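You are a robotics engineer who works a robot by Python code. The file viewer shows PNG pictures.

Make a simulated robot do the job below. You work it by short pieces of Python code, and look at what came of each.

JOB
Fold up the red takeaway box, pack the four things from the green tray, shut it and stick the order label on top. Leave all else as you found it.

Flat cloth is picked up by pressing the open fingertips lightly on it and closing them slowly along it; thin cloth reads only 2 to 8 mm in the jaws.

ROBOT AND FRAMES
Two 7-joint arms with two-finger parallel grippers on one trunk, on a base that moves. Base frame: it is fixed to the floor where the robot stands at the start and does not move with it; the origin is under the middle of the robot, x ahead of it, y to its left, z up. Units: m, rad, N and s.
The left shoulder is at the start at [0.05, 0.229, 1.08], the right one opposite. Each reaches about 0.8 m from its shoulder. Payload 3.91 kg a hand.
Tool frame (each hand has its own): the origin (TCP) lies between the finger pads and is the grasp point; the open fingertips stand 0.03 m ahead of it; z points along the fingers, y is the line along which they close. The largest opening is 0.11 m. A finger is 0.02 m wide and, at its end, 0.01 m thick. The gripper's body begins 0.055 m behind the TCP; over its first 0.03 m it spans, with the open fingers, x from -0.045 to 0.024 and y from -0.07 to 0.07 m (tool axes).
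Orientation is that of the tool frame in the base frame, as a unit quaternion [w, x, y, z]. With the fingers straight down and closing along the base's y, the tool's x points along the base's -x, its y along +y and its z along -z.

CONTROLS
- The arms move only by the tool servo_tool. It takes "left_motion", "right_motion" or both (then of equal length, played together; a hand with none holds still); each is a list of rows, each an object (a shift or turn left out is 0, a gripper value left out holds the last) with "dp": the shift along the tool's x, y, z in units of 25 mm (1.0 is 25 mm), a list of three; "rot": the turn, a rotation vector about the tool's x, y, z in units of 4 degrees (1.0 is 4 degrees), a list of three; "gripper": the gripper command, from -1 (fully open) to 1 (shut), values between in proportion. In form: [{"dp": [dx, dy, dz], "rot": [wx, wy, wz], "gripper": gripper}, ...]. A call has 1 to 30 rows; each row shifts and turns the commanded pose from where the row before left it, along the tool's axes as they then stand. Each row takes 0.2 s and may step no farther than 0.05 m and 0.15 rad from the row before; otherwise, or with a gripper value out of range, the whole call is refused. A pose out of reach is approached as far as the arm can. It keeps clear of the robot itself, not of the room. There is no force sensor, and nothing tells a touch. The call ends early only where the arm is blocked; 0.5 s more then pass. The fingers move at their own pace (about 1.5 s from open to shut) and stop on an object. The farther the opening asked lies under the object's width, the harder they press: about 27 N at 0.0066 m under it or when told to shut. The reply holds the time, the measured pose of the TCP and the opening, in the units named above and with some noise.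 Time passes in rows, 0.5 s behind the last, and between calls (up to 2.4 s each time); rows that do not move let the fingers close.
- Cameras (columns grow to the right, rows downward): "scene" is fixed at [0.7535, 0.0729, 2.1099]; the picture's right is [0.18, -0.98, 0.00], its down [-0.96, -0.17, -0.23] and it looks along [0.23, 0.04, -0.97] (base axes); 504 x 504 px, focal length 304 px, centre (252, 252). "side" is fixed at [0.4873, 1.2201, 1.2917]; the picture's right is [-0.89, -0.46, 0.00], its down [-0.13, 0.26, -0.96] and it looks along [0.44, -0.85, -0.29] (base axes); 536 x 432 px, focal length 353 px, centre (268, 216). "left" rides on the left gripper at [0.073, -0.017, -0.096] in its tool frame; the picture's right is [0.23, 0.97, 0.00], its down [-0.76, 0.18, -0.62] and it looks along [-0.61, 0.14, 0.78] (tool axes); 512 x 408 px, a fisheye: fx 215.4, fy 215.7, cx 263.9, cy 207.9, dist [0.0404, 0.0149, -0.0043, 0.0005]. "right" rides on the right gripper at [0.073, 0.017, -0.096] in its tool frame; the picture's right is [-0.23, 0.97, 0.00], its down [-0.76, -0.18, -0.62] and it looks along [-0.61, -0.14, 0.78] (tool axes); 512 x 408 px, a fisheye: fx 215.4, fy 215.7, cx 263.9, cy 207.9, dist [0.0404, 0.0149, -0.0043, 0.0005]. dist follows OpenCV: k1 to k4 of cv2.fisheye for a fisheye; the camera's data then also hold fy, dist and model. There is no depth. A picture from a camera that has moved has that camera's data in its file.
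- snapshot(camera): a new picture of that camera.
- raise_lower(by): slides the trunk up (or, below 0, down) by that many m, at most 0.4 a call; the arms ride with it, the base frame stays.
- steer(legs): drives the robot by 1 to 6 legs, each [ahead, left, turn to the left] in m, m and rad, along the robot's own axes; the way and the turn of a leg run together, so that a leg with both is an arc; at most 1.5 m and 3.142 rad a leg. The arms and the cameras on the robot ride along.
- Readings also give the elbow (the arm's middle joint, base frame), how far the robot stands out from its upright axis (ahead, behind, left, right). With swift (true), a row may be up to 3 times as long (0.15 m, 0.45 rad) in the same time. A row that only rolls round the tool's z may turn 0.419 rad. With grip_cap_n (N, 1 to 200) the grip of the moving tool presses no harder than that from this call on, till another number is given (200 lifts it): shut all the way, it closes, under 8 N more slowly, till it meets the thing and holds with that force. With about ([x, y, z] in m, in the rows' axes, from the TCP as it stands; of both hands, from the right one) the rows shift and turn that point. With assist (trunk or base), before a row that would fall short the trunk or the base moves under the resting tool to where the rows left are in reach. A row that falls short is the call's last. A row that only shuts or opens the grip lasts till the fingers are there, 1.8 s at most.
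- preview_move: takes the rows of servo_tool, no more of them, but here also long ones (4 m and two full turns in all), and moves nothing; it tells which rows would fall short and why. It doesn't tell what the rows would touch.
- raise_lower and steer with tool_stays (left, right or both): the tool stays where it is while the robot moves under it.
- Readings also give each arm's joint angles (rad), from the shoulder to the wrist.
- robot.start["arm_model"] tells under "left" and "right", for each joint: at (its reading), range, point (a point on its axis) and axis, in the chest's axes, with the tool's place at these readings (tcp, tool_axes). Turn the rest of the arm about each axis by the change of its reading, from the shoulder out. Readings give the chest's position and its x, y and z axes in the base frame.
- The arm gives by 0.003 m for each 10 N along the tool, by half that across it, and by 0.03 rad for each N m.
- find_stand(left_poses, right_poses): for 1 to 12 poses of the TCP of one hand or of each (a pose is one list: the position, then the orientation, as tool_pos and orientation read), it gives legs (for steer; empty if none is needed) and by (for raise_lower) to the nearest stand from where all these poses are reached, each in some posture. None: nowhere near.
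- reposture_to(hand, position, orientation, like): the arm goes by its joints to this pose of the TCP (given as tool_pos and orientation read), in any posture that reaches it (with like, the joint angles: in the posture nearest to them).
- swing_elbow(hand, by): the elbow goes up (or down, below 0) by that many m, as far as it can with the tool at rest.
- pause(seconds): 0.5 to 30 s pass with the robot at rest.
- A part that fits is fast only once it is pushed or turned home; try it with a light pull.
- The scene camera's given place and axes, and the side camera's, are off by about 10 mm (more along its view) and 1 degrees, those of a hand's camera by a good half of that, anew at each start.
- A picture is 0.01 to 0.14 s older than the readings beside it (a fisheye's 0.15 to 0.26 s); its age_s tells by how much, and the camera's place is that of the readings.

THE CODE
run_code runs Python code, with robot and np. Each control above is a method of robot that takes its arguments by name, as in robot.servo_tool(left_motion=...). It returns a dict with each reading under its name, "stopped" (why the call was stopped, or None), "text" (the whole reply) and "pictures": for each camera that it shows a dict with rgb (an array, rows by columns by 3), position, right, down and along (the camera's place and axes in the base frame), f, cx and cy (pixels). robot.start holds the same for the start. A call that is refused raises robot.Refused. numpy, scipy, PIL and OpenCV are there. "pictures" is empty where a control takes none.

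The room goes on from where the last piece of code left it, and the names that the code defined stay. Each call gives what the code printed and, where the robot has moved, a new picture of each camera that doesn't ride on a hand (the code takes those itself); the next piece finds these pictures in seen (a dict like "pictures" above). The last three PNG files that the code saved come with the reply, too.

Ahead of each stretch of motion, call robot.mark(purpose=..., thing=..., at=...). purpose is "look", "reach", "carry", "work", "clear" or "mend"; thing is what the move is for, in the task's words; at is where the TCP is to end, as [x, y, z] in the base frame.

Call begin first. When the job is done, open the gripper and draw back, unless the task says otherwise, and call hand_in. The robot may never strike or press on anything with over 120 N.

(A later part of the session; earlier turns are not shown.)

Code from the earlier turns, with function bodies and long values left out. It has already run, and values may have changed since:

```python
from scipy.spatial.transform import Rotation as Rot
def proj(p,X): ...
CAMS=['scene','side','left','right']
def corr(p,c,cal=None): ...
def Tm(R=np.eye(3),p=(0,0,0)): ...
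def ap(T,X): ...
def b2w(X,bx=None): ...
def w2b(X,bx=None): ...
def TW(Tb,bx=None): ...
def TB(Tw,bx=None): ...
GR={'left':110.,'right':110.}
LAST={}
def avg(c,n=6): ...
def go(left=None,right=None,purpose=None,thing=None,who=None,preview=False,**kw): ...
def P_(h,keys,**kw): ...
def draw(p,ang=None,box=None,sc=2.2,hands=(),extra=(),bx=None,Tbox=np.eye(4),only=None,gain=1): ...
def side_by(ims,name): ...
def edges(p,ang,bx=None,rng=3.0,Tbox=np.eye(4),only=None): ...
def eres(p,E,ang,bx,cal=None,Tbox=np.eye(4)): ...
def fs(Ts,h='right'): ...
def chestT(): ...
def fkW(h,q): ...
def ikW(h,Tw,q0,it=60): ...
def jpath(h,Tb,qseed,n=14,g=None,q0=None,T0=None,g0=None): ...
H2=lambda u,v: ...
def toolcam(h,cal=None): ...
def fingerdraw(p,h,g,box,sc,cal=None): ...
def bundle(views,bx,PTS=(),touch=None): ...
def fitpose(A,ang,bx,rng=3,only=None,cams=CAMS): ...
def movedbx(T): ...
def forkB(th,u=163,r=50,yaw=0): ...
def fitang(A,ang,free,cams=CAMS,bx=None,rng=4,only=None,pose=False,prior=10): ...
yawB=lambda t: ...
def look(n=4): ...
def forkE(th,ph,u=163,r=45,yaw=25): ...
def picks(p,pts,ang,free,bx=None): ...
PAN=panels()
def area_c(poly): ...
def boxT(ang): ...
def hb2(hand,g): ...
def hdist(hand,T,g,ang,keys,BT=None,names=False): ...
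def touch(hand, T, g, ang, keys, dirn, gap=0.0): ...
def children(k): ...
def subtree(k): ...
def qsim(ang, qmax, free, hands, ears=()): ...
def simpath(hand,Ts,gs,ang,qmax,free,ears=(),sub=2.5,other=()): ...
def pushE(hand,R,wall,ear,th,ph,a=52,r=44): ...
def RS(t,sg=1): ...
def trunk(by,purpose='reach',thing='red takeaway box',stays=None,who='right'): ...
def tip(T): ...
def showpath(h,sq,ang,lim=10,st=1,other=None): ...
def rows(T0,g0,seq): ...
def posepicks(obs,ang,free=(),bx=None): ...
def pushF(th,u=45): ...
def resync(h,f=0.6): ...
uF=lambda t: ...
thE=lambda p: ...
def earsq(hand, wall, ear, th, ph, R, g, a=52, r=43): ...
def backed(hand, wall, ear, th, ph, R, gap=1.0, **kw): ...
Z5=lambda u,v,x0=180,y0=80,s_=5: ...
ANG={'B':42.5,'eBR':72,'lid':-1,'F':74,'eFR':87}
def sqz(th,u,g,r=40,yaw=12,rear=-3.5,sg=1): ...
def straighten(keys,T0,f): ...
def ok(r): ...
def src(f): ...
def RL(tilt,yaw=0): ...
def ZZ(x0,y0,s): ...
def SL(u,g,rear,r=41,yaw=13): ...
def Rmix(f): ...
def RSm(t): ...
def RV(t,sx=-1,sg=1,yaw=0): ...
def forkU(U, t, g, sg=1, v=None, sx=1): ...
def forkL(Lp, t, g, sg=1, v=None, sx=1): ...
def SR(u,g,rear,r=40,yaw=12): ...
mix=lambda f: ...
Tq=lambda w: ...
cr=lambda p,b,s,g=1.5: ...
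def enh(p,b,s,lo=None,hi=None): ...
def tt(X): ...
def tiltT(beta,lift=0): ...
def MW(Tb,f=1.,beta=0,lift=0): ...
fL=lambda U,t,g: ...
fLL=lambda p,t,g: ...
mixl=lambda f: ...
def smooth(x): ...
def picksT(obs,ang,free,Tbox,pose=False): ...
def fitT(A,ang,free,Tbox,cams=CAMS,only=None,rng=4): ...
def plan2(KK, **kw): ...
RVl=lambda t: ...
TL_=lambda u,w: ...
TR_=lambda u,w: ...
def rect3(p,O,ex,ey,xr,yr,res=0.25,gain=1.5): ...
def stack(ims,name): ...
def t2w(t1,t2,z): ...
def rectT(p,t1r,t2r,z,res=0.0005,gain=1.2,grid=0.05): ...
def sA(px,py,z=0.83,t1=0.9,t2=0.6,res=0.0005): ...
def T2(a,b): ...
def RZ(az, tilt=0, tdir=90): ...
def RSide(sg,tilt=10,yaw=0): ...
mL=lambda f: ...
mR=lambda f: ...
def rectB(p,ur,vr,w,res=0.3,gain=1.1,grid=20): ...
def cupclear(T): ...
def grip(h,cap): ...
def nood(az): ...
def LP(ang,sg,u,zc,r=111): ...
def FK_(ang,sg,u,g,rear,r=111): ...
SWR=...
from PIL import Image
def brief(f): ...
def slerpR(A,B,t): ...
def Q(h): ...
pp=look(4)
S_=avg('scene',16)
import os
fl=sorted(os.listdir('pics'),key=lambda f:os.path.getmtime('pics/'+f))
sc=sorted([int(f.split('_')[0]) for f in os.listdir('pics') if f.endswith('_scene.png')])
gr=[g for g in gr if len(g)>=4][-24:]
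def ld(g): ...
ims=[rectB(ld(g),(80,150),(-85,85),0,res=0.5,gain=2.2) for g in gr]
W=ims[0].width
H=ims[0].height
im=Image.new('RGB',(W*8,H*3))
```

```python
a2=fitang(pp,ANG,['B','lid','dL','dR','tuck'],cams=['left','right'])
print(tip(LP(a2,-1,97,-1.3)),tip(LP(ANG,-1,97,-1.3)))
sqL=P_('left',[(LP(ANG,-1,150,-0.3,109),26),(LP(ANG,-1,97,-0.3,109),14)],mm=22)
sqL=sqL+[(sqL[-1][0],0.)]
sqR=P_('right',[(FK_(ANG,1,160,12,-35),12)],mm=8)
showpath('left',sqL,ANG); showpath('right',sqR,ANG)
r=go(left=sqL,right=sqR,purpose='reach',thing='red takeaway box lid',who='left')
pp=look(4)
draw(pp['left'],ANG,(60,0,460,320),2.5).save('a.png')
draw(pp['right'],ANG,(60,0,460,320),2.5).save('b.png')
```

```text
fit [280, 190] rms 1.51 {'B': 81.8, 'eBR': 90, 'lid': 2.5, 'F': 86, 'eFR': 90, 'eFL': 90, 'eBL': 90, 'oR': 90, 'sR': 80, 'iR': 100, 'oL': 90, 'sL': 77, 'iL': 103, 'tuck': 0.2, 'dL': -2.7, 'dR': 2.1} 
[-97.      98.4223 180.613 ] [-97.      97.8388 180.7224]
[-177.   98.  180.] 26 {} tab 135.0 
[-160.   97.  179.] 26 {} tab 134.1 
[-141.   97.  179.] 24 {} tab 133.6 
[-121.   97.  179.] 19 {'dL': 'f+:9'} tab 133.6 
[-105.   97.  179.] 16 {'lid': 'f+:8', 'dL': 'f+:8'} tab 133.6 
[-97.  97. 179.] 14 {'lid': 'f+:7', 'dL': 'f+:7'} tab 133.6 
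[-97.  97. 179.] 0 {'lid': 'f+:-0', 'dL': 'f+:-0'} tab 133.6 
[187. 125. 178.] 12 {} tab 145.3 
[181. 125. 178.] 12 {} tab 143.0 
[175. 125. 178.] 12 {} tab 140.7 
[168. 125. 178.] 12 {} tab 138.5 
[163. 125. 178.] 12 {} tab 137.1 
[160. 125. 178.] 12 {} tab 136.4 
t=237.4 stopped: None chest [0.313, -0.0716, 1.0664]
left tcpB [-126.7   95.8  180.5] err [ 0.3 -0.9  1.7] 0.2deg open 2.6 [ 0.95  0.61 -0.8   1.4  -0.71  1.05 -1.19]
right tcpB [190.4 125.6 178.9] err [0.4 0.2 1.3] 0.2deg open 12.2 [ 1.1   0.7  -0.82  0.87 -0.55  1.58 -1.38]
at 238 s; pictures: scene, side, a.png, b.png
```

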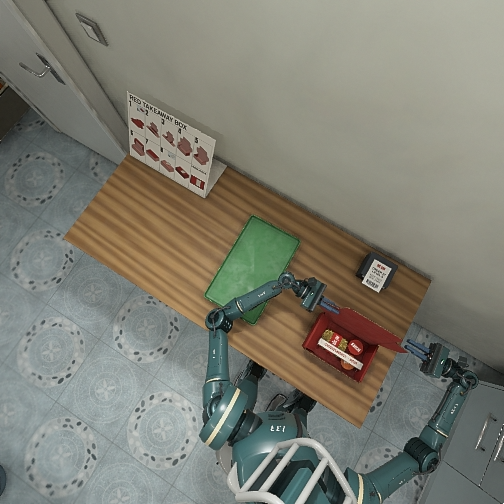

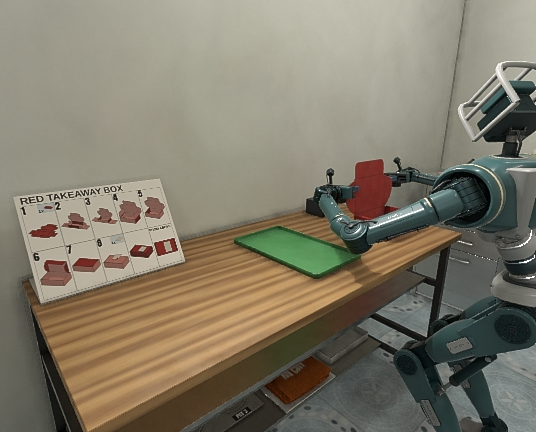

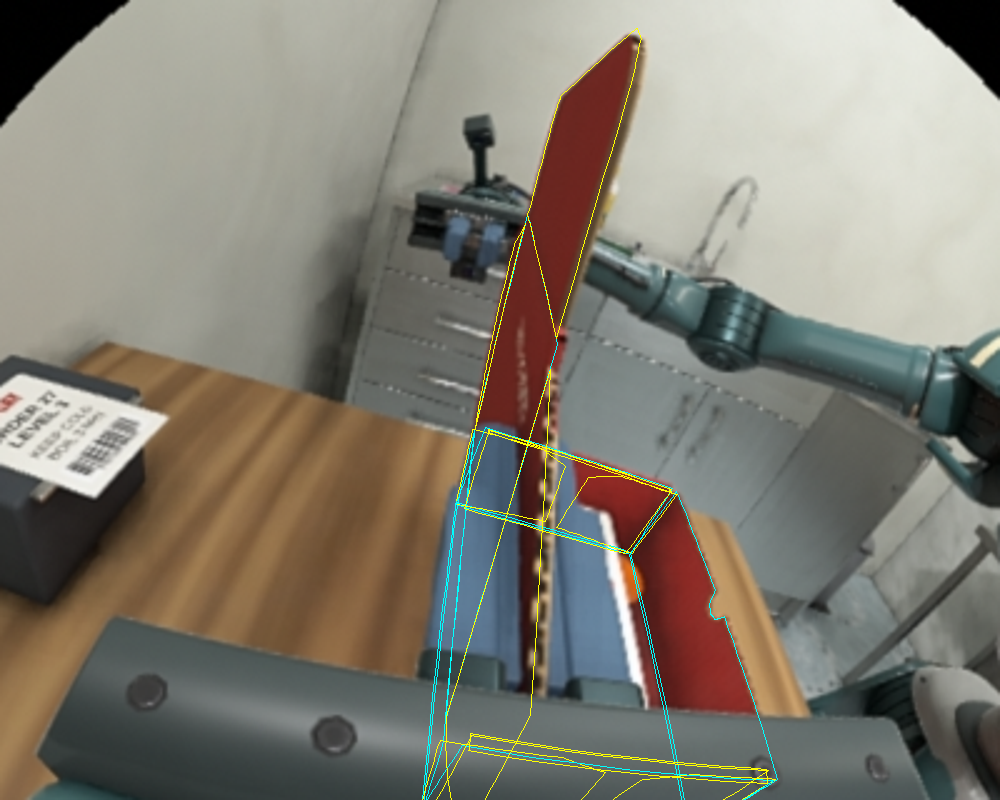

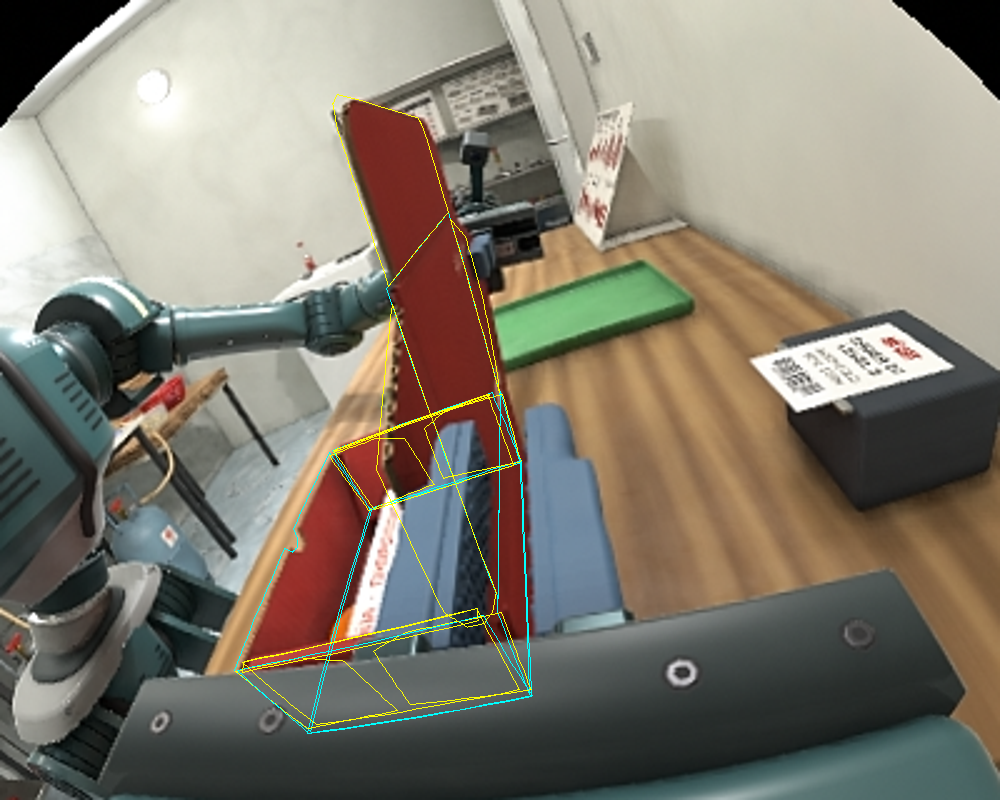

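```python
a2=fitang(pp,ANG,['B','lid','dR','tuck'],cams=['right'])
print(tip(LP(a2,1,110,0)),tip(LP(ANG,1,110,0)))
a3,b3=fitang(pp,ANG,['B','lid','dR','dL','tuck'],pose=True)
print(w2b(TW(LP(a3,1,110,0),b3)[:3,3]*1.0), (LP(ANG,1,110,0))[:3,3])
draw(pp['right'],a2,(150,20,310,280),4).save('b.png')
# sweep path with model clearance
def swR(ang,db=0):
    ks=[(FK_(ang,1,u,g,rear-db),g) for u,g,rear,ph in SWR[1:]]
    return ks
sqR=P_('right',swR(ANG,1.0),mm=10,rnd=0.3)
for T,g in sqR:
    Tl=np.linalg.inv(boxT(ANG)['lid'])@TB(T); t=tip(Tl); print(np.round(t,1),round(g,1),'rear %.1f front %.1f'%(t[2]-g/2,t[2]+g/2))
```

```text
fit [146] rms 1.88 {'B': 75.2, 'eBR': 90, 'lid': 10.7, 'F': 86, 'eFR': 90, 'eFL': 90, 'eBL': 90, 'oR': 90, 'sR': 80, 'iR': 100, 'oL': 90, 'sL': 77, 'iL': 103, 'tuck': 0.1, 'dL': 0, 'dR': 2.4} 
[110.     102.1827 179.3135] [110.      96.5472 180.8695]
fit [364, 115, 157, 161] rms 1.45 {'B': 82.3, 'eBR': 90, 'lid': 1.2, 'F': 86, 'eFR': 90, 'eFL': 90, 'eBL': 90, 'oR': 90, 'sR': 80, 'iR': 100, 'oL': 90, 'sL': 77, 'iL': 103, 'tuck': 2.9, 'dL': 0.5, 'dR': 2.0} shift [0.6 1.3 0. ] turn -0.2
[140.989   98.8562 180.6826] [140.      96.5472 180.8695]
[159.1 260.3 -24.6] 15.1 rear -32.2 front -17.1
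[157.5 260.3 -16.4] 20.8 rear -26.8 front -5.9
[154.3 260.3  -7.3] 27.5 rear -21.1 front 6.5
[147.5 260.3  -0.1] 33.9 rear -17.1 front 16.8
[139.8 260.3   5.9] 39.2 rear -13.7 front 25.5
[130.8 260.3  10. ] 42.7 rear -11.3 front 31.4
[121.7 260.3  13.8] 46.0 rear -9.2 front 36.8
[111.9 260.3  15.1] 46.0 rear -7.9 front 38.1
[102.  260.3  16.2] 46.0 rear -6.8 front 39.2
[ 92.2 260.3  15.4] 43.1 rear -6.1 front 37.0
[ 82.4 260.3  13.8] 39.0 rear -5.7 front 33.3
[ 76.  260.3   8.3] 26.0 rear -4.7 front 21.3
[ 73.5 260.3   2.7] 13.3 rear -4.0 front 9.4
[ 73.  260.3  -0.2] 7.0 rear -3.7 front 3.3
at 238 s; pictures: b.png
```

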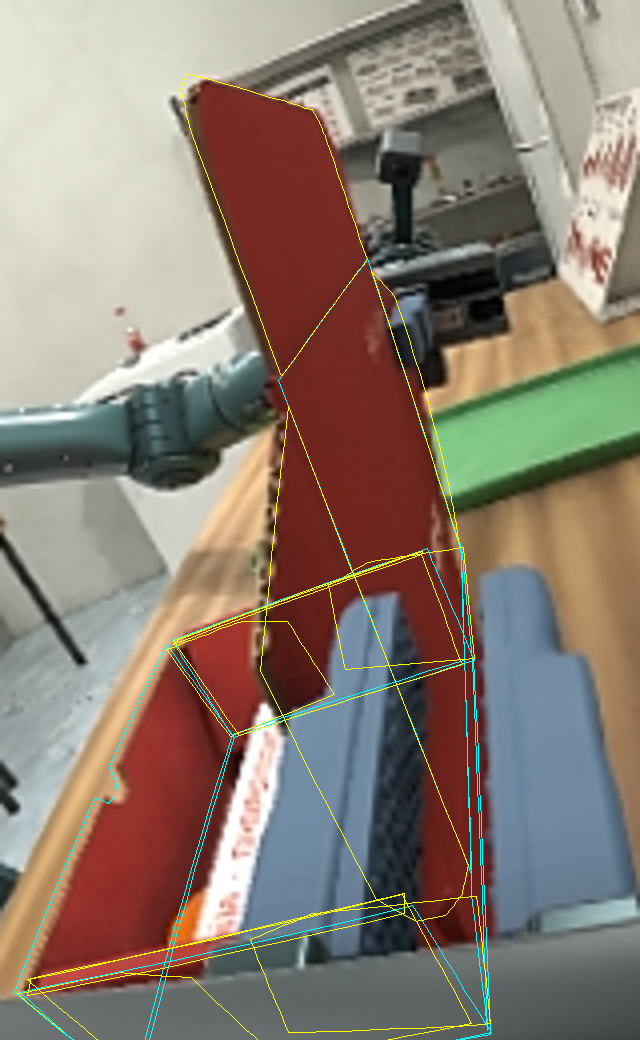

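```python
ks=[(FK_(ANG,1,u,g,rear-db),g,sp) for (u,g,rear,ph),db,sp in zip(SWR[1:],[1.5,1.5,2,2,1.5,1.0,0.5],[1,1,1,1,1,0.55,0.5])]
sqR=P_('right',ks,mm=11,rnd=0.3)
gs=[GR['right']]+[g for T,g in sqR]
sqR=[(T,0.5*gs[i]+0.5*gs[i+1]) for i,(T,g) in enumerate(sqR)]
sqR+= [(sqR[-1][0],0.)]
print(len(sqR),np.round([g for T,g in sqR]))
r=go(right=sqR,purpose='work',thing='red takeaway box right lid flap',who='right',grip_cap_n=15)
pp=look(4)
a=dict(ANG,dR=168)
draw(pp['left'],a,(60,0,460,320),2.5).save('a.png')
draw(pp['right'],a,(60,0,460,320),2.5).save('b.png')
```

```text
16 [14. 19. 25. 32. 38. 42. 45. 46. 45. 42. 36. 29. 20. 13.  9.  0.]
t=241.5 stopped: None chest [0.3128, -0.0715, 1.0664]
left tcpB [-131.5   97.1  180.8] err [-4.5  0.5  2. ] 0.5deg open 4.1 [ 0.95  0.62 -0.8   1.38 -0.7   1.07 -1.19]
right tcpB [106.7  95.6 183.8] err [ 3.7 -0.7  2.9] 0.3deg open 0.0 [ 0.99  0.73 -0.81  1.25 -0.57  1.29 -1.28]
at 241 s; pictures: scene, side, a.png, b.png
```

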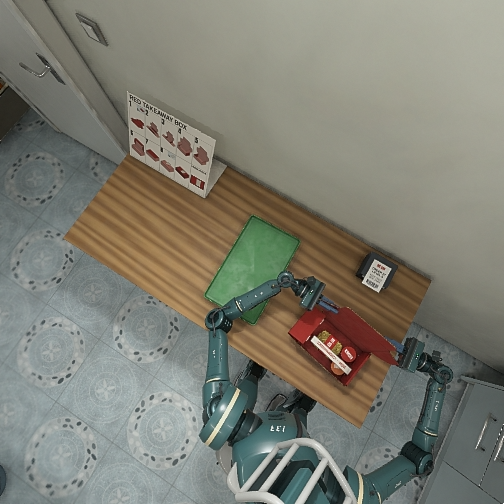

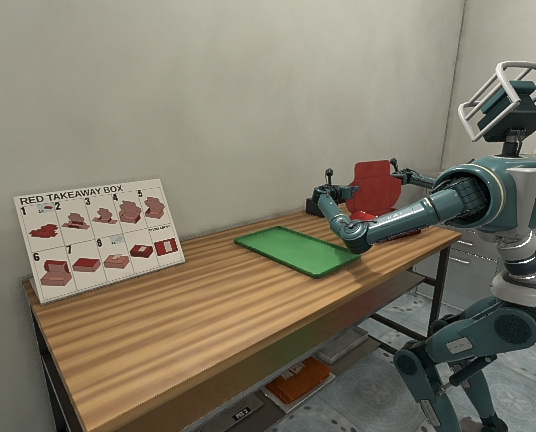

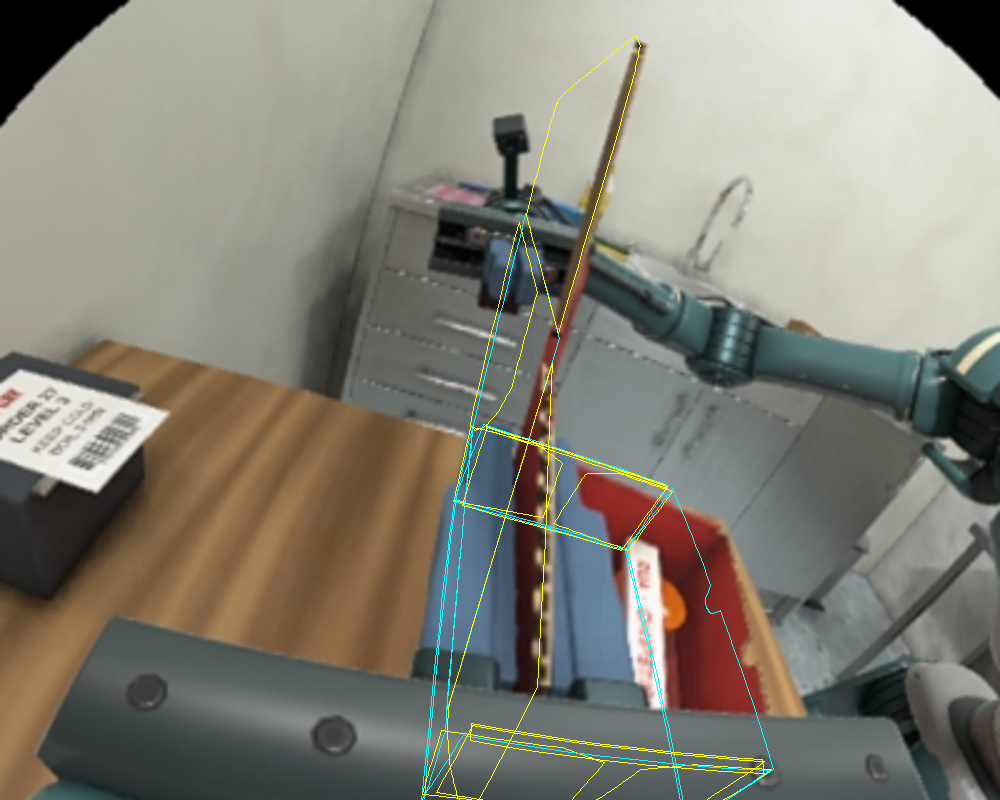

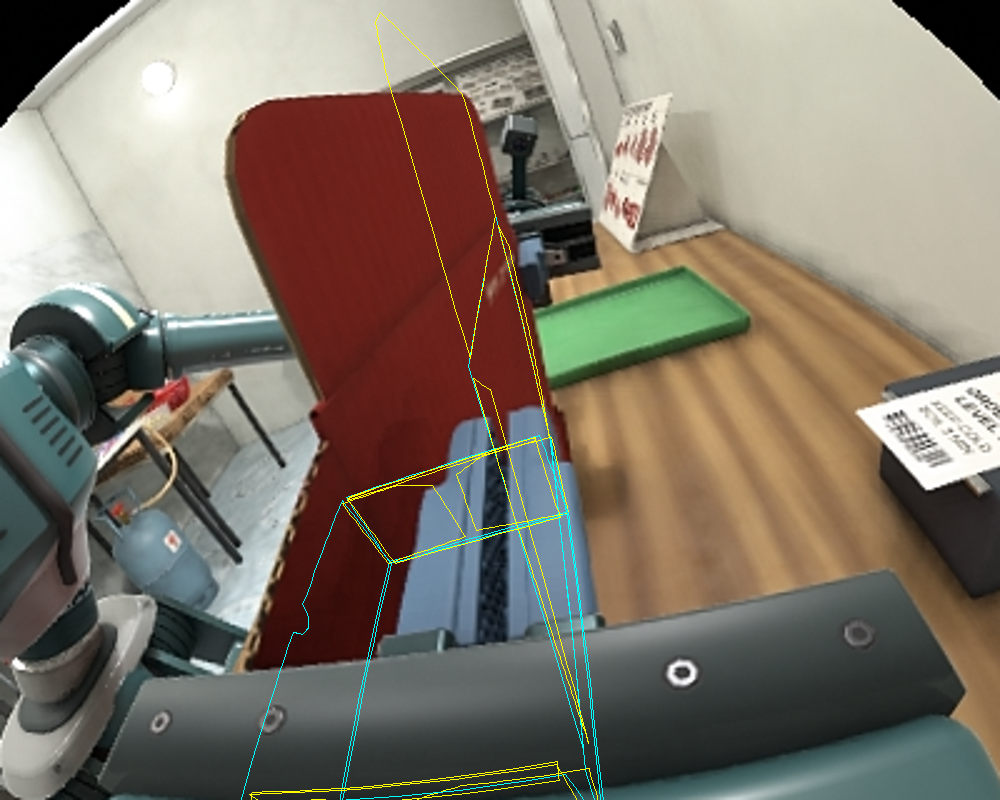

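```python
S_=avg('scene',12); D_=avg('side',12)
cr(S_,(275,275,435,415),6,1.5).save('a.png')
cr(D_,(310,145,440,255),7,1.5).save('b.png')
side_by([cr(pp['left'],(180,0,420,320),2.4,1.5),cr(pp['right'],(120,0,360,320),2.4,1.5)],'c.png')
```

```text
at 241 s; pictures: a.png, b.png, c.png
```

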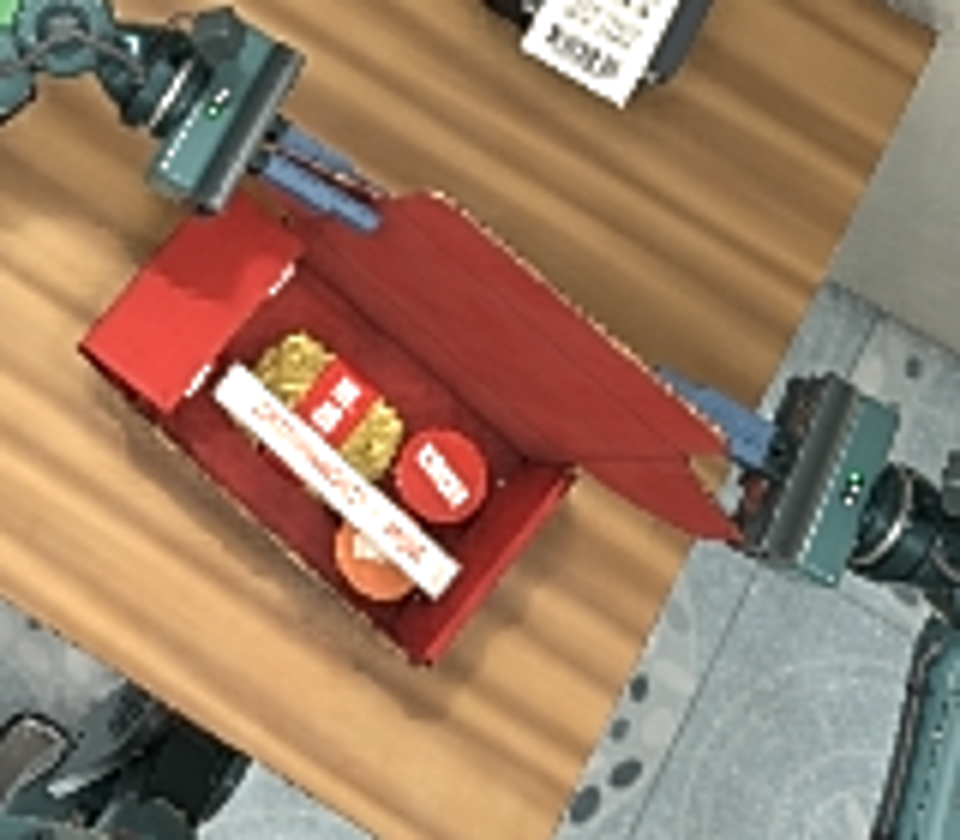

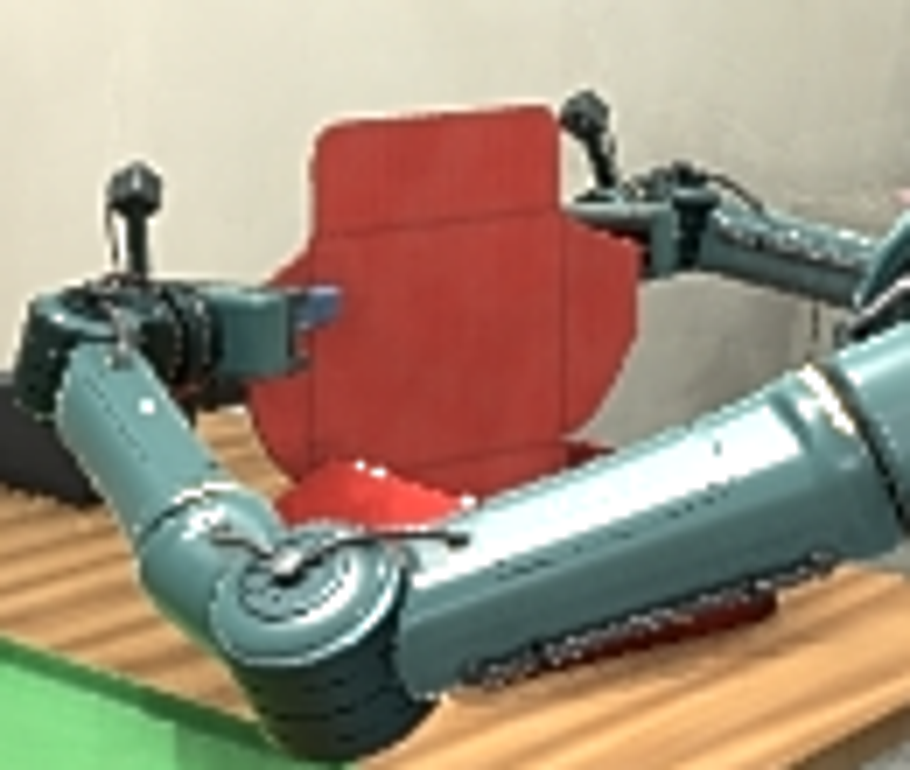

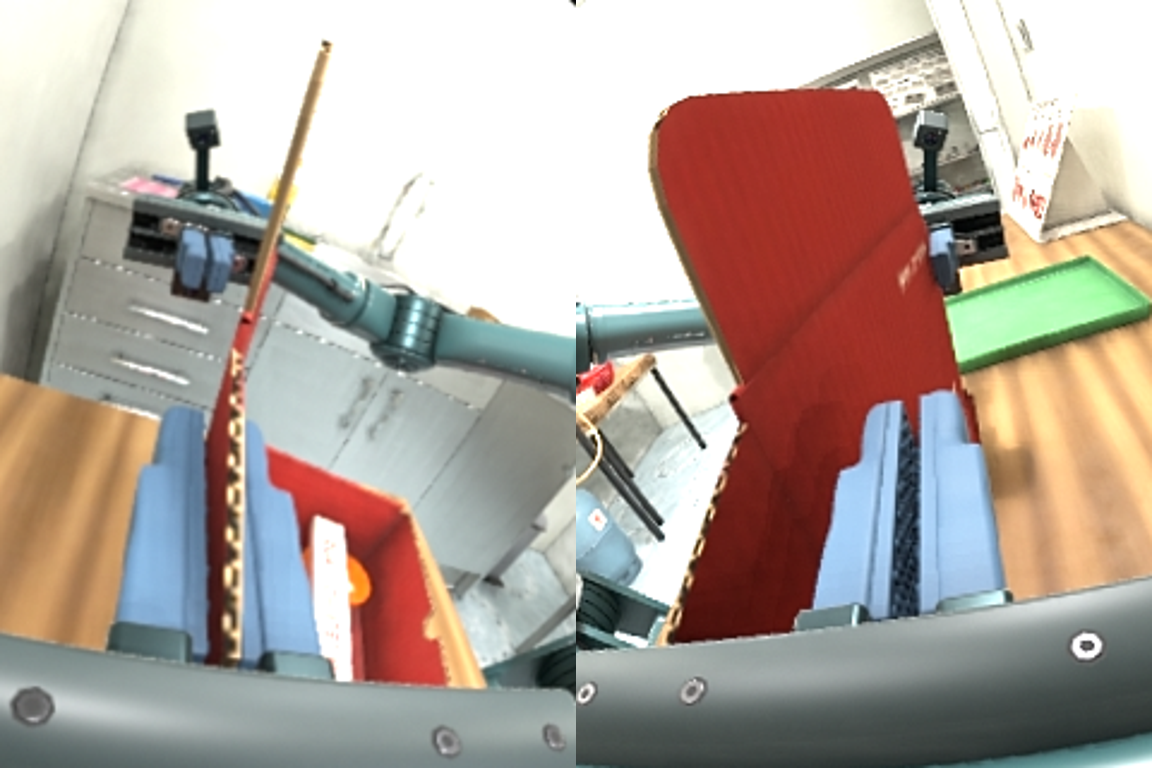

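```python
M0=dict(pp); M0['scene']=S_; M0['side']=D_
brief(fitT); brief(draw); brief(posepicks)
for k,v in PAN.items(): print(k,v)
```

```text
fitT : dict + NULL ang () =>ang; range + NULL 3 () =>it; cams =>c; edges + NULL A c <SUBSCR> ang None rng Tbox only ('rng', 'Tbox', 'only') () J =>c; =>EE; A EE Tbox ang cams free <code object <lambda> at 0x7f4 =>f; least_squares + NULL f free =>k; ang get + NULL|self k 0 () J =>k; 'soft_l1' 0.5 ('loss', 'f_scale') () =>S; ang update + NULL|self zip + NULL free np round + NULL|self S x 1 () tolist + NULL|self () () () J print + NULL EE =>e; len + NULL e () J =>e; 'rms %.2f' np sqrt + NULL|self np mean + NULL|self fun 2 <**> () () <%> free =>k, k; ang k <SUBSCR> J =>k; () ang RET =>c; =>k; =>e; =>k;

    sub <lambda> np concatenate + NULL|self zip + NULL cams EE () c E =>c, E; eres + NULL A c <SUBSCR> E dict + NULL ang dict + NULL zip + NULL free x () () () None Tbox ('Tbox',) () 0.25 <+> =>E; =>c; () =>E; =>c;
draw : corr + NULL 'name' <SUBSCR> () =>q; Image fromarray + NULL|self np clip + NULL|self p 'rgb' <SUBSCR> float + NULL gain () <*> 0 255 () astype + NULL|self np uint8 () () =>im; box J 0 0 im width im height =>box; im crop + NULL|self box () =>im, im; resize + NULL|self int + NULL im width sc <*> () int + NULL im height sc <*> () Image BICUBIC () =>im; ImageDraw Draw + NULL|self im () =>d; (True,) box bx d q sc <code object line at 0x564b3ce =>line; ang J boxpolys + NULL ang () items + NULL|self () =>k, X; only J J J line ap + NULL () k 0 <SUBSCR> 'bFBol' J (0, 255, 255) J (255, 255, 0) () J extra =>X, line; X (0, 255, 0) () J im RET

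    sub line np array + NULL|self X float () =>X; np vstack + NULL|self zip + NULL X np roll + NULL|self X -1 0 () () a b =>a, b; np linspace + NULL|self a, b 12 () =>b; =>a; None close None -1 <SLICE> () =>Y; proj + NULL q b2w + NULL Y bx () () 0.5 <+> np array + NULL|self box None 2 <SLICE> () <-> sc <*> =>uv; d line + NULL|self uv x =>x; tuple + NULL x () =>x; col 1 ('fill', 'width') () =>b; =>a; =>x;
posepicks : bx J BX J bx copy + NULL|self () =>bx; ang bx free obs <code object f at 0x564b3e5336 =>f; least_squares + NULL f np r_ 0 0 0 free =>k; ang k <SUBSCR> J =>k; <SUBSCR> np r_ 0.01 0.01 0.05 np ones + NULL|self len + NULL free () () 3 <*> <SUBSCR> ('x_scale',) () =>S; bx copy + NULL|self () =>b, b; (0, 1, 3) <SUBSCR> S x None 3 <SLICE> <+=> =>; dict + NULL ang () =>a_, a_; update + NULL|self zip + NULL free np round + NULL|self S x 3 None <SLICE> 1 () tolist + NULL|self () () () print + NULL 'shift' np round + NULL|self w2b + NULL b None 3 <SLICE> () 1 () 'turn %.1f' np degrees + NULL|self b 3 <SUBSCR> BX 3 <SUBSCR> <-> () <%> a_ np round + NULL|self S fun 1 () () RET =>k;

    sub f dict + NULL ang () =>a_, a_; update + NULL|self zip + NULL free x 3 None <SLICE> () () boxT + NULL a_ () =>BT; bx copy + NULL|self () =>b, b; (0, 1, 3) <SUBSCR> x None 3 <SLICE> <+=> =>; np concatenate + NULL|self obs p k X uv =>p, k; =>X, uv; proj + NULL corr + NULL p, p 'name' <SUBSCR> () b2w + NULL ap + NULL BT, k <SUBSCR> np array + NULL|self X float () () b () () 0 <SUBSCR> uv <-> =>uv; =>X; =>k; =>p; () =>uv; =>X; =>k; =>p;
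base (None, None, None, [(-120.5, -77.1), (120.5, -77.1), (120.5, 77.1), (-120.5, 77.1)])
F ('base', (0, -77.1), (-1, 0), [(-118.3, -77.1), (118.3, -77.1), (118.3, -149.6), (11, -149.6), (7, -142), (0, -139.7), (-7, -142), (-11, -149.6), (-118.3, -149.6)])
B ('base', (0, 77.1), (1, 0), [(-118.3, 77.1), (118.3, 77.1), (118.3, 149.3), (-118.3, 149.3)])
lid ('B', (0, 149.3), (1, 0), [(-109.5, 149.3), (109.5, 149.3), (109.5, 298.8), (-109.5, 298.8)])
tuck ('lid', (0, 298.8), (1, 0), [(-106, 298.8), (106, 298.8), (104, 353), (100, 362), (91, 366), (-91, 366), (-100, 362), (-104, 353)])
eFR ('F', (118.3, 0), (0, -1), [(118.3, -79.5), (190.7, -79.5), (190.7, -132.8), (168, -144), (118.3, -147.5)])
eBR ('B', (118.3, 0), (0, -1), [(118.3, 79.5), (190.7, 79.5), (190.7, 132.8), (168, 144), (118.3, 147.5)])
oR ('base', (120.5, 0), (0, -1), [(120.5, -77), (193.5, -77), (193.5, 77), (120.5, 77)])
sR ('oR', (193.5, 0), (0, -1), [(193.5, -74), (200.5, -74), (200.5, 74), (193.5, 74)])
iR ('sR', (200.5, 0), (0, -1), [(200.5, -74), (272.7, -70.5), (272.7, 70.5), (200.5, 74)])
dR ('lid', (109.5, 0), (0, -1), [(109.5, 153), (125, 158), (143, 171), (162, 192), (175, 215), (175, 269.6), (109.5, 293)])
eFL ('F', (-118.3, 0), (0, 1), [(-118.3, -79.5), (-190.7, -79.5), (-190.7, -132.8), (-168, -144), (-118.3, -147.5)])
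eBL ('B', (-118.3, 0), (0, 1), [(-118.3, 79.5), (-190.7, 79.5), (-190.7, 132.8), (-168, 144), (-118.3, 147.5)])
oL ('base', (-120.5, 0), (0, 1), [(-120.5, -77), (-193.5, -77), (-193.5, 77), (-120.5, 77)])
sL ('oL', (-193.5, 0), (0, 1), [(-193.5, -74), (-200.5, -74), (-200.5, 74), (-193.5, 74)])
iL ('sL', (-200.5, 0), (0, 1), [(-200.5, -74), (-272.7, -70.5), (-272.7, 70.5), (-200.5, 74)])
dL ('lid', (-109.5, 0), (0, 1), [(-109.5, 153), (-125, 158), (-143, 171), (-162, 192), (-175, 215), (-175, 269.6), (-109.5, 293)])
at 241 s; pictures: none, as the robot has not moved
```

```python
from scipy.optimize import least_squares
def T6(x): return Tm(Rot.from_euler('xyz',x[3:6],degrees=True).as_matrix(),np.array(x[:3],float))
def pick6(obs,ang,free,x0=np.zeros(6),prior=15):
    a0=np.array([ang[k] for k in free],float)
    def f(x):
        a=dict(ang,**dict(zip(free,x[6:]))); BT=boxT(a); Tb=T6(x)
        return np.concatenate([proj(corr(p,p['name']),b2w(ap(Tb@BT[k],np.array(list(X)+[-1.3],float))))[0]-uv for p,k,X,uv in obs]+[(x[6:]-a0)/prior])
    S=least_squares(f,np.r_[x0,a0]); a=dict(ang,**dict(zip(free,np.round(S.x[6:],1).tolist())))
    print(np.round(S.x[:6],1),{k:a[k] for k in free},np.round(S.fun,1)); return S.x[:6],a
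def edge6(A,ang,free,x0,cams=CAMS,only=None,rng=3,prior=10,its=4,mask=(1,1,1,1,1,1),show=True):
    x6=np.array(x0,float); ang=dict(ang); a0=np.array([ang[k] for k in free],float); bias=dict(scene=0.05,side=0.37,left=0.25,right=0.35); mask=np.array(mask,bool)
    for it in range(its):
        EE=[edges(A[c],ang,None,rng=rng if it<2 else 2.5,Tbox=T6(x6),only=only) for c in cams]
        def f(x):
            y=x6.copy(); y[mask]=x[:mask.sum()]; a=dict(ang,**dict(zip(free,x[mask.sum():])))
            return np.concatenate([eres(A[c],E,a,None,Tbox=T6(y))+bias[c] for c,E in zip(cams,EE)]+[(x[mask.sum():]-a0)/prior])
        S=least_squares(f,np.r_[x6[mask],[ang[k] for k in free]],loss='soft_l1',f_scale=0.5)
        x6[mask]=S.x[:mask.sum()]; ang.update(zip(free,np.round(S.x[mask.sum():],1).tolist()))
    if show: print([len(e) for e in EE],'rms %.2f'%np.sqrt(np.mean(S.fun**2)),np.round(x6,1),{k:ang[k] for k in free})
    return x6,ang
zs=lambda x,y:np.array([275+x/6-.5,275+y/6-.5]); zd=lambda x,y:np.array([310+x/7-.5,145+y/7-.5])
obs=[(S_,'F',(118.3,-149.6),zs(420,665)),(S_,'F',(-118.3,-149.6),zs(82,348)),(S_,'B',(118.3,149.3),zs(575,462)),(S_,'base',(113,76),zs(527,460)),(S_,'dR',(175,269.6),zs(742,540)),(S_,'tuck',(-100,362),zs(415,193)),(S_,'tuck',(100,362),zs(728,450)),
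 (D_,'lid',(-109.5,298.8),zd(313,238)),(D_,'lid',(109.5,298.8),zd(560,205)),(D_,'dR',(175,269.6),zd(635,240)),(D_,'dR',(175,215),zd(635,322)),(D_,'dL',(-175,215),zd(250,410)),(D_,'lid',(109.5,149.3),zd(563,445)),
 (S_,'iL',(-272.7,-70.5),zs(168,412)),(S_,'iL',(-272.7,70.5),zs(305,243))]
x6,a6=pick6(obs,dict(ANG,sL=45,iL=35),['B','lid','dR','dL','iL','F'])
x6,a6=edge6(M0,a6,['B','lid','dR','dL','iL','F','tuck','oL'],x6)
draw(S_,a6,(275,275,435,415),6,Tbox=T6(x6),gain=1.4).save('a.png'); draw(D_,a6,(310,145,440,255),7,Tbox=T6(x6),gain=1.4).save('b.png')
side_by([draw(M0['left'],a6,(180,0,420,320),2.4,Tbox=T6(x6)),draw(M0['right'],a6,(60,0,300,320),2.4,Tbox=T6(x6))],'c.png')
```

```text
[-33.4 -11.8   0.9   1.2  -0.9 -12.8] {'B': 87.1, 'lid': -3.0, 'dR': -3.2, 'dL': 25.7, 'iL': 104.8, 'F': 87.2} [-2.9 -1.5  7.2  5.6 -0.9  0.4 -0.9 -1.4 -0.7 -0.   1.1 -1.2 -3.   0.6 -2.5  0.1  1.  -0.2 -0.  -0.1 -0.5  0.2 -0.3 -1.6 -0.6 -1.   0.1 -0.8  0.4  2.   0.2
 -0.2 -0.2  1.7  4.7  0.1]
[290, 100, 113, 45] rms 1.10 [-22.5 -19.6   1.2   0.4  -0.1 -10.6] {'B': 89.3, 'lid': -11.2, 'dR': -2.4, 'dL': 6.2, 'iL': 71.3, 'F': 88.8, 'tuck': 9.3, 'oL': 63.1}
at 241 s; pictures: a.png, b.png, c.png
```

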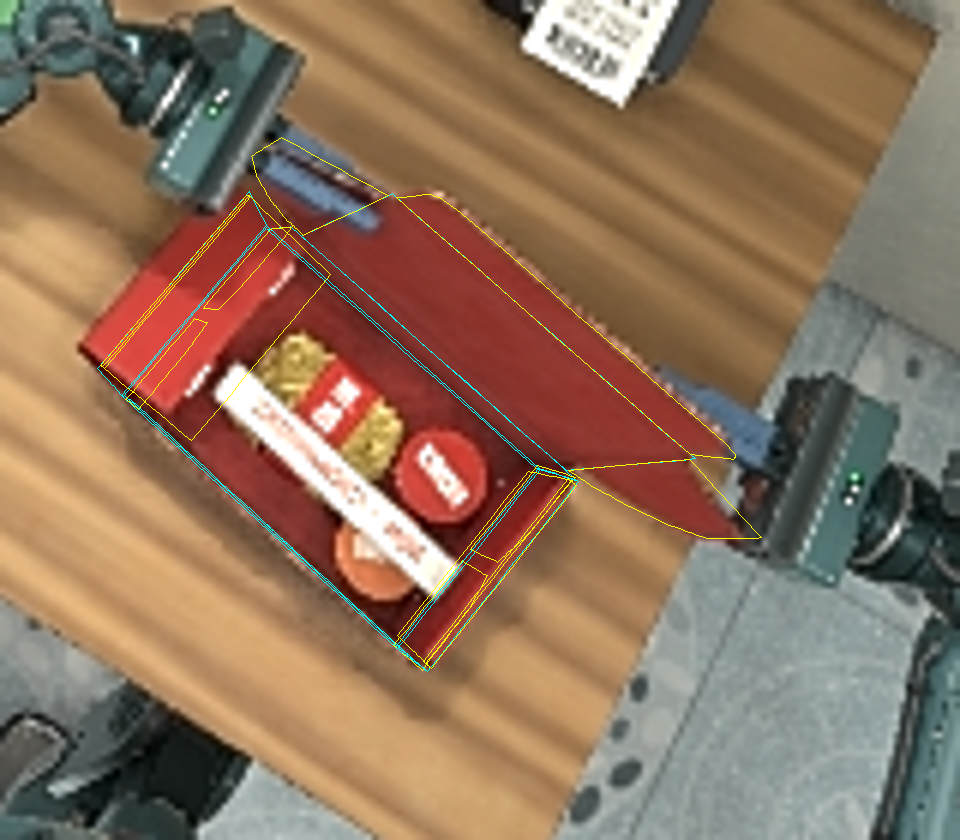

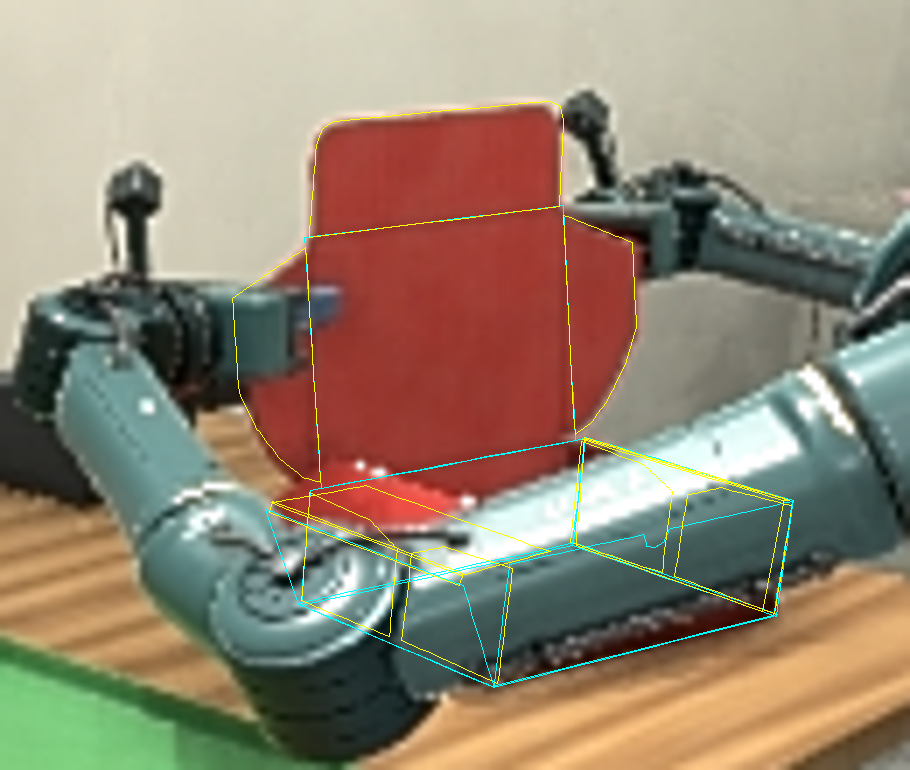

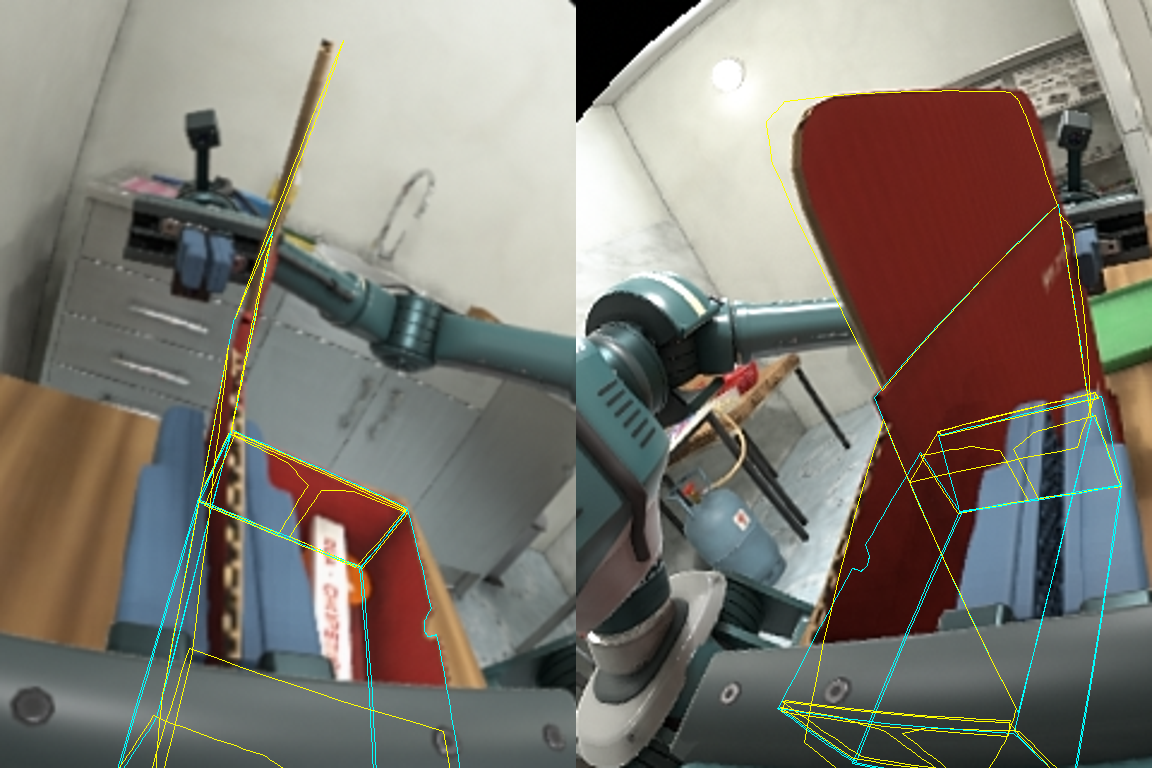

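```python
print(LAST['r']['text'])
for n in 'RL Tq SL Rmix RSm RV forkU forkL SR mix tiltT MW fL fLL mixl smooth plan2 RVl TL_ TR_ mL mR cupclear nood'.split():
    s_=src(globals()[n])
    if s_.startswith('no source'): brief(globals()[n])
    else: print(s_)
```

```text
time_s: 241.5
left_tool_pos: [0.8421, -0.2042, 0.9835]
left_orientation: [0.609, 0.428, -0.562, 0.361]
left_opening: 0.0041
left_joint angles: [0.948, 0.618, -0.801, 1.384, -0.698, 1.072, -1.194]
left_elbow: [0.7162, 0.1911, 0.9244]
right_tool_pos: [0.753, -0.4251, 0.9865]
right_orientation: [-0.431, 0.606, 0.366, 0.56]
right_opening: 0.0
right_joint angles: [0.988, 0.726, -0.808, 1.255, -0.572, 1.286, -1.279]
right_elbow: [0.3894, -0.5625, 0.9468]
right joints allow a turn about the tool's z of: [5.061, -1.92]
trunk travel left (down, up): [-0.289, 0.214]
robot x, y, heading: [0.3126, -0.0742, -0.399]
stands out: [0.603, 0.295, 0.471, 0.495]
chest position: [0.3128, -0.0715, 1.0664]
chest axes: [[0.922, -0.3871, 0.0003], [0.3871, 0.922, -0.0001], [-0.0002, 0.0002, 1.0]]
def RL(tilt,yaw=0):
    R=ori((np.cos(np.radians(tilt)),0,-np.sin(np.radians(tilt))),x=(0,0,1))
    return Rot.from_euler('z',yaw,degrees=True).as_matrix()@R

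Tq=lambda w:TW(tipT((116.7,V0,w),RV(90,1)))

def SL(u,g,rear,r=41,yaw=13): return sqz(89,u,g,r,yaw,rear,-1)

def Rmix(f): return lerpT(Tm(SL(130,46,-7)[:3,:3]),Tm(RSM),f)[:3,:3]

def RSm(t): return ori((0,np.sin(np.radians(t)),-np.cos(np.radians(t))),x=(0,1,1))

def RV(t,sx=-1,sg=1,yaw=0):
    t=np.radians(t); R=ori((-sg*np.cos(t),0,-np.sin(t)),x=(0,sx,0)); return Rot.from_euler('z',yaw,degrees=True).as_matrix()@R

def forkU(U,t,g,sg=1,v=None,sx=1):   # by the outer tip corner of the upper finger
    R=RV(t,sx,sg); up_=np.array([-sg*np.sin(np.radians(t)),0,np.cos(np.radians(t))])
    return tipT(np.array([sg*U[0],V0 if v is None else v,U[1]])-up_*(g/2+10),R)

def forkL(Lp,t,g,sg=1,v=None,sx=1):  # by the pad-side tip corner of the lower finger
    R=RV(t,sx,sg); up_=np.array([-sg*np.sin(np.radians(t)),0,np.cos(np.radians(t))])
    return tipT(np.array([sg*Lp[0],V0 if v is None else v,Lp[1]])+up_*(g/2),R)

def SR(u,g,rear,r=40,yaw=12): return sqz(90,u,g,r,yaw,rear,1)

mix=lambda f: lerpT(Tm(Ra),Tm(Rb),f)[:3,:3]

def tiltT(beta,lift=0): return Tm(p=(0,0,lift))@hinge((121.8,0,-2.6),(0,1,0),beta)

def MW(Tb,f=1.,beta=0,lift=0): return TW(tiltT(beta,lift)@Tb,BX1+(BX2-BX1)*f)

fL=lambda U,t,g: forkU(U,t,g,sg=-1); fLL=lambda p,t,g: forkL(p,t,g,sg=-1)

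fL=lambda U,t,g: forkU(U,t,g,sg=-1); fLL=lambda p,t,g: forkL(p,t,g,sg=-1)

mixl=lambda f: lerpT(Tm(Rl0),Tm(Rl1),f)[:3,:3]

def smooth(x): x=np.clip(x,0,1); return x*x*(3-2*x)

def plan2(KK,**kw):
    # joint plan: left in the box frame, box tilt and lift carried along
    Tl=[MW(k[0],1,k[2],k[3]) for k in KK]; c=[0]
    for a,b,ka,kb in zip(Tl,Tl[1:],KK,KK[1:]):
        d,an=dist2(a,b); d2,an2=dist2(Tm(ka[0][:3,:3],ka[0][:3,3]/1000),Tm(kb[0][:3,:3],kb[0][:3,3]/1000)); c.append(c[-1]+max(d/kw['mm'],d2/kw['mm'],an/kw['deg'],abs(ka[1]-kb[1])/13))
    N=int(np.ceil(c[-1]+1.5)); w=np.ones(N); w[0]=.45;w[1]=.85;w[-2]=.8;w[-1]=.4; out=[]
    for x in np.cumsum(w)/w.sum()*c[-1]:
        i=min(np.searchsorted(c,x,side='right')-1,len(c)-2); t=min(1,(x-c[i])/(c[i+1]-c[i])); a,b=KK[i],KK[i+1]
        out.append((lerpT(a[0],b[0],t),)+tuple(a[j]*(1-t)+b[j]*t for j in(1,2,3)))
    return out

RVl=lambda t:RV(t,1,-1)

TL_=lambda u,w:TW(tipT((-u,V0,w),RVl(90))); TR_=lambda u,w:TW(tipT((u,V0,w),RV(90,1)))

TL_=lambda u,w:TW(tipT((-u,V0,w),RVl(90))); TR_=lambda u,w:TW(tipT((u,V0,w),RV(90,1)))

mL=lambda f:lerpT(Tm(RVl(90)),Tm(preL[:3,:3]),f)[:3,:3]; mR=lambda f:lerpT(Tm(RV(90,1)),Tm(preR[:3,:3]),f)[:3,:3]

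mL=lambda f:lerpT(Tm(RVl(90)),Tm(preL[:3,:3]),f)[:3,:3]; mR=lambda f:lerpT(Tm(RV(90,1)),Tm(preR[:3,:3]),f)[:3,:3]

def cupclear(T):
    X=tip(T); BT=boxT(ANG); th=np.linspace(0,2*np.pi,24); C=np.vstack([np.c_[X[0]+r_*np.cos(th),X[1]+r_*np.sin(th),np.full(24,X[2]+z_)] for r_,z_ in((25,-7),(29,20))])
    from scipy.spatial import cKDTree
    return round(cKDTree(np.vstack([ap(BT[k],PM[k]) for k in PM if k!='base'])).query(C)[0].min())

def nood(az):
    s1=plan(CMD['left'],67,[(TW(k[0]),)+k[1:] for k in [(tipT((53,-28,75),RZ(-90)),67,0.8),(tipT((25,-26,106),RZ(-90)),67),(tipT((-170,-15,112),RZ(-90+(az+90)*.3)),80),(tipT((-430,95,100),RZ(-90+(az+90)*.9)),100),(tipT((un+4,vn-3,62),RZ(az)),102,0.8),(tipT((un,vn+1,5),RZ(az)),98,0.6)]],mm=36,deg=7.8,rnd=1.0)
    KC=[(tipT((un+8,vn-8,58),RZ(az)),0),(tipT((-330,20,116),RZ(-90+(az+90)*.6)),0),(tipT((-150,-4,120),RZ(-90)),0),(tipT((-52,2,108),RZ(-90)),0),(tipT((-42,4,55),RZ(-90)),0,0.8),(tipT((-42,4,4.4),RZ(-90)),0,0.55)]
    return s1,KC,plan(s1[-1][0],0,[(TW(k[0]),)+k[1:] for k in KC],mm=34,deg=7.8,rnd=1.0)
at 241 s; pictures: none, as the robot has not moved
```

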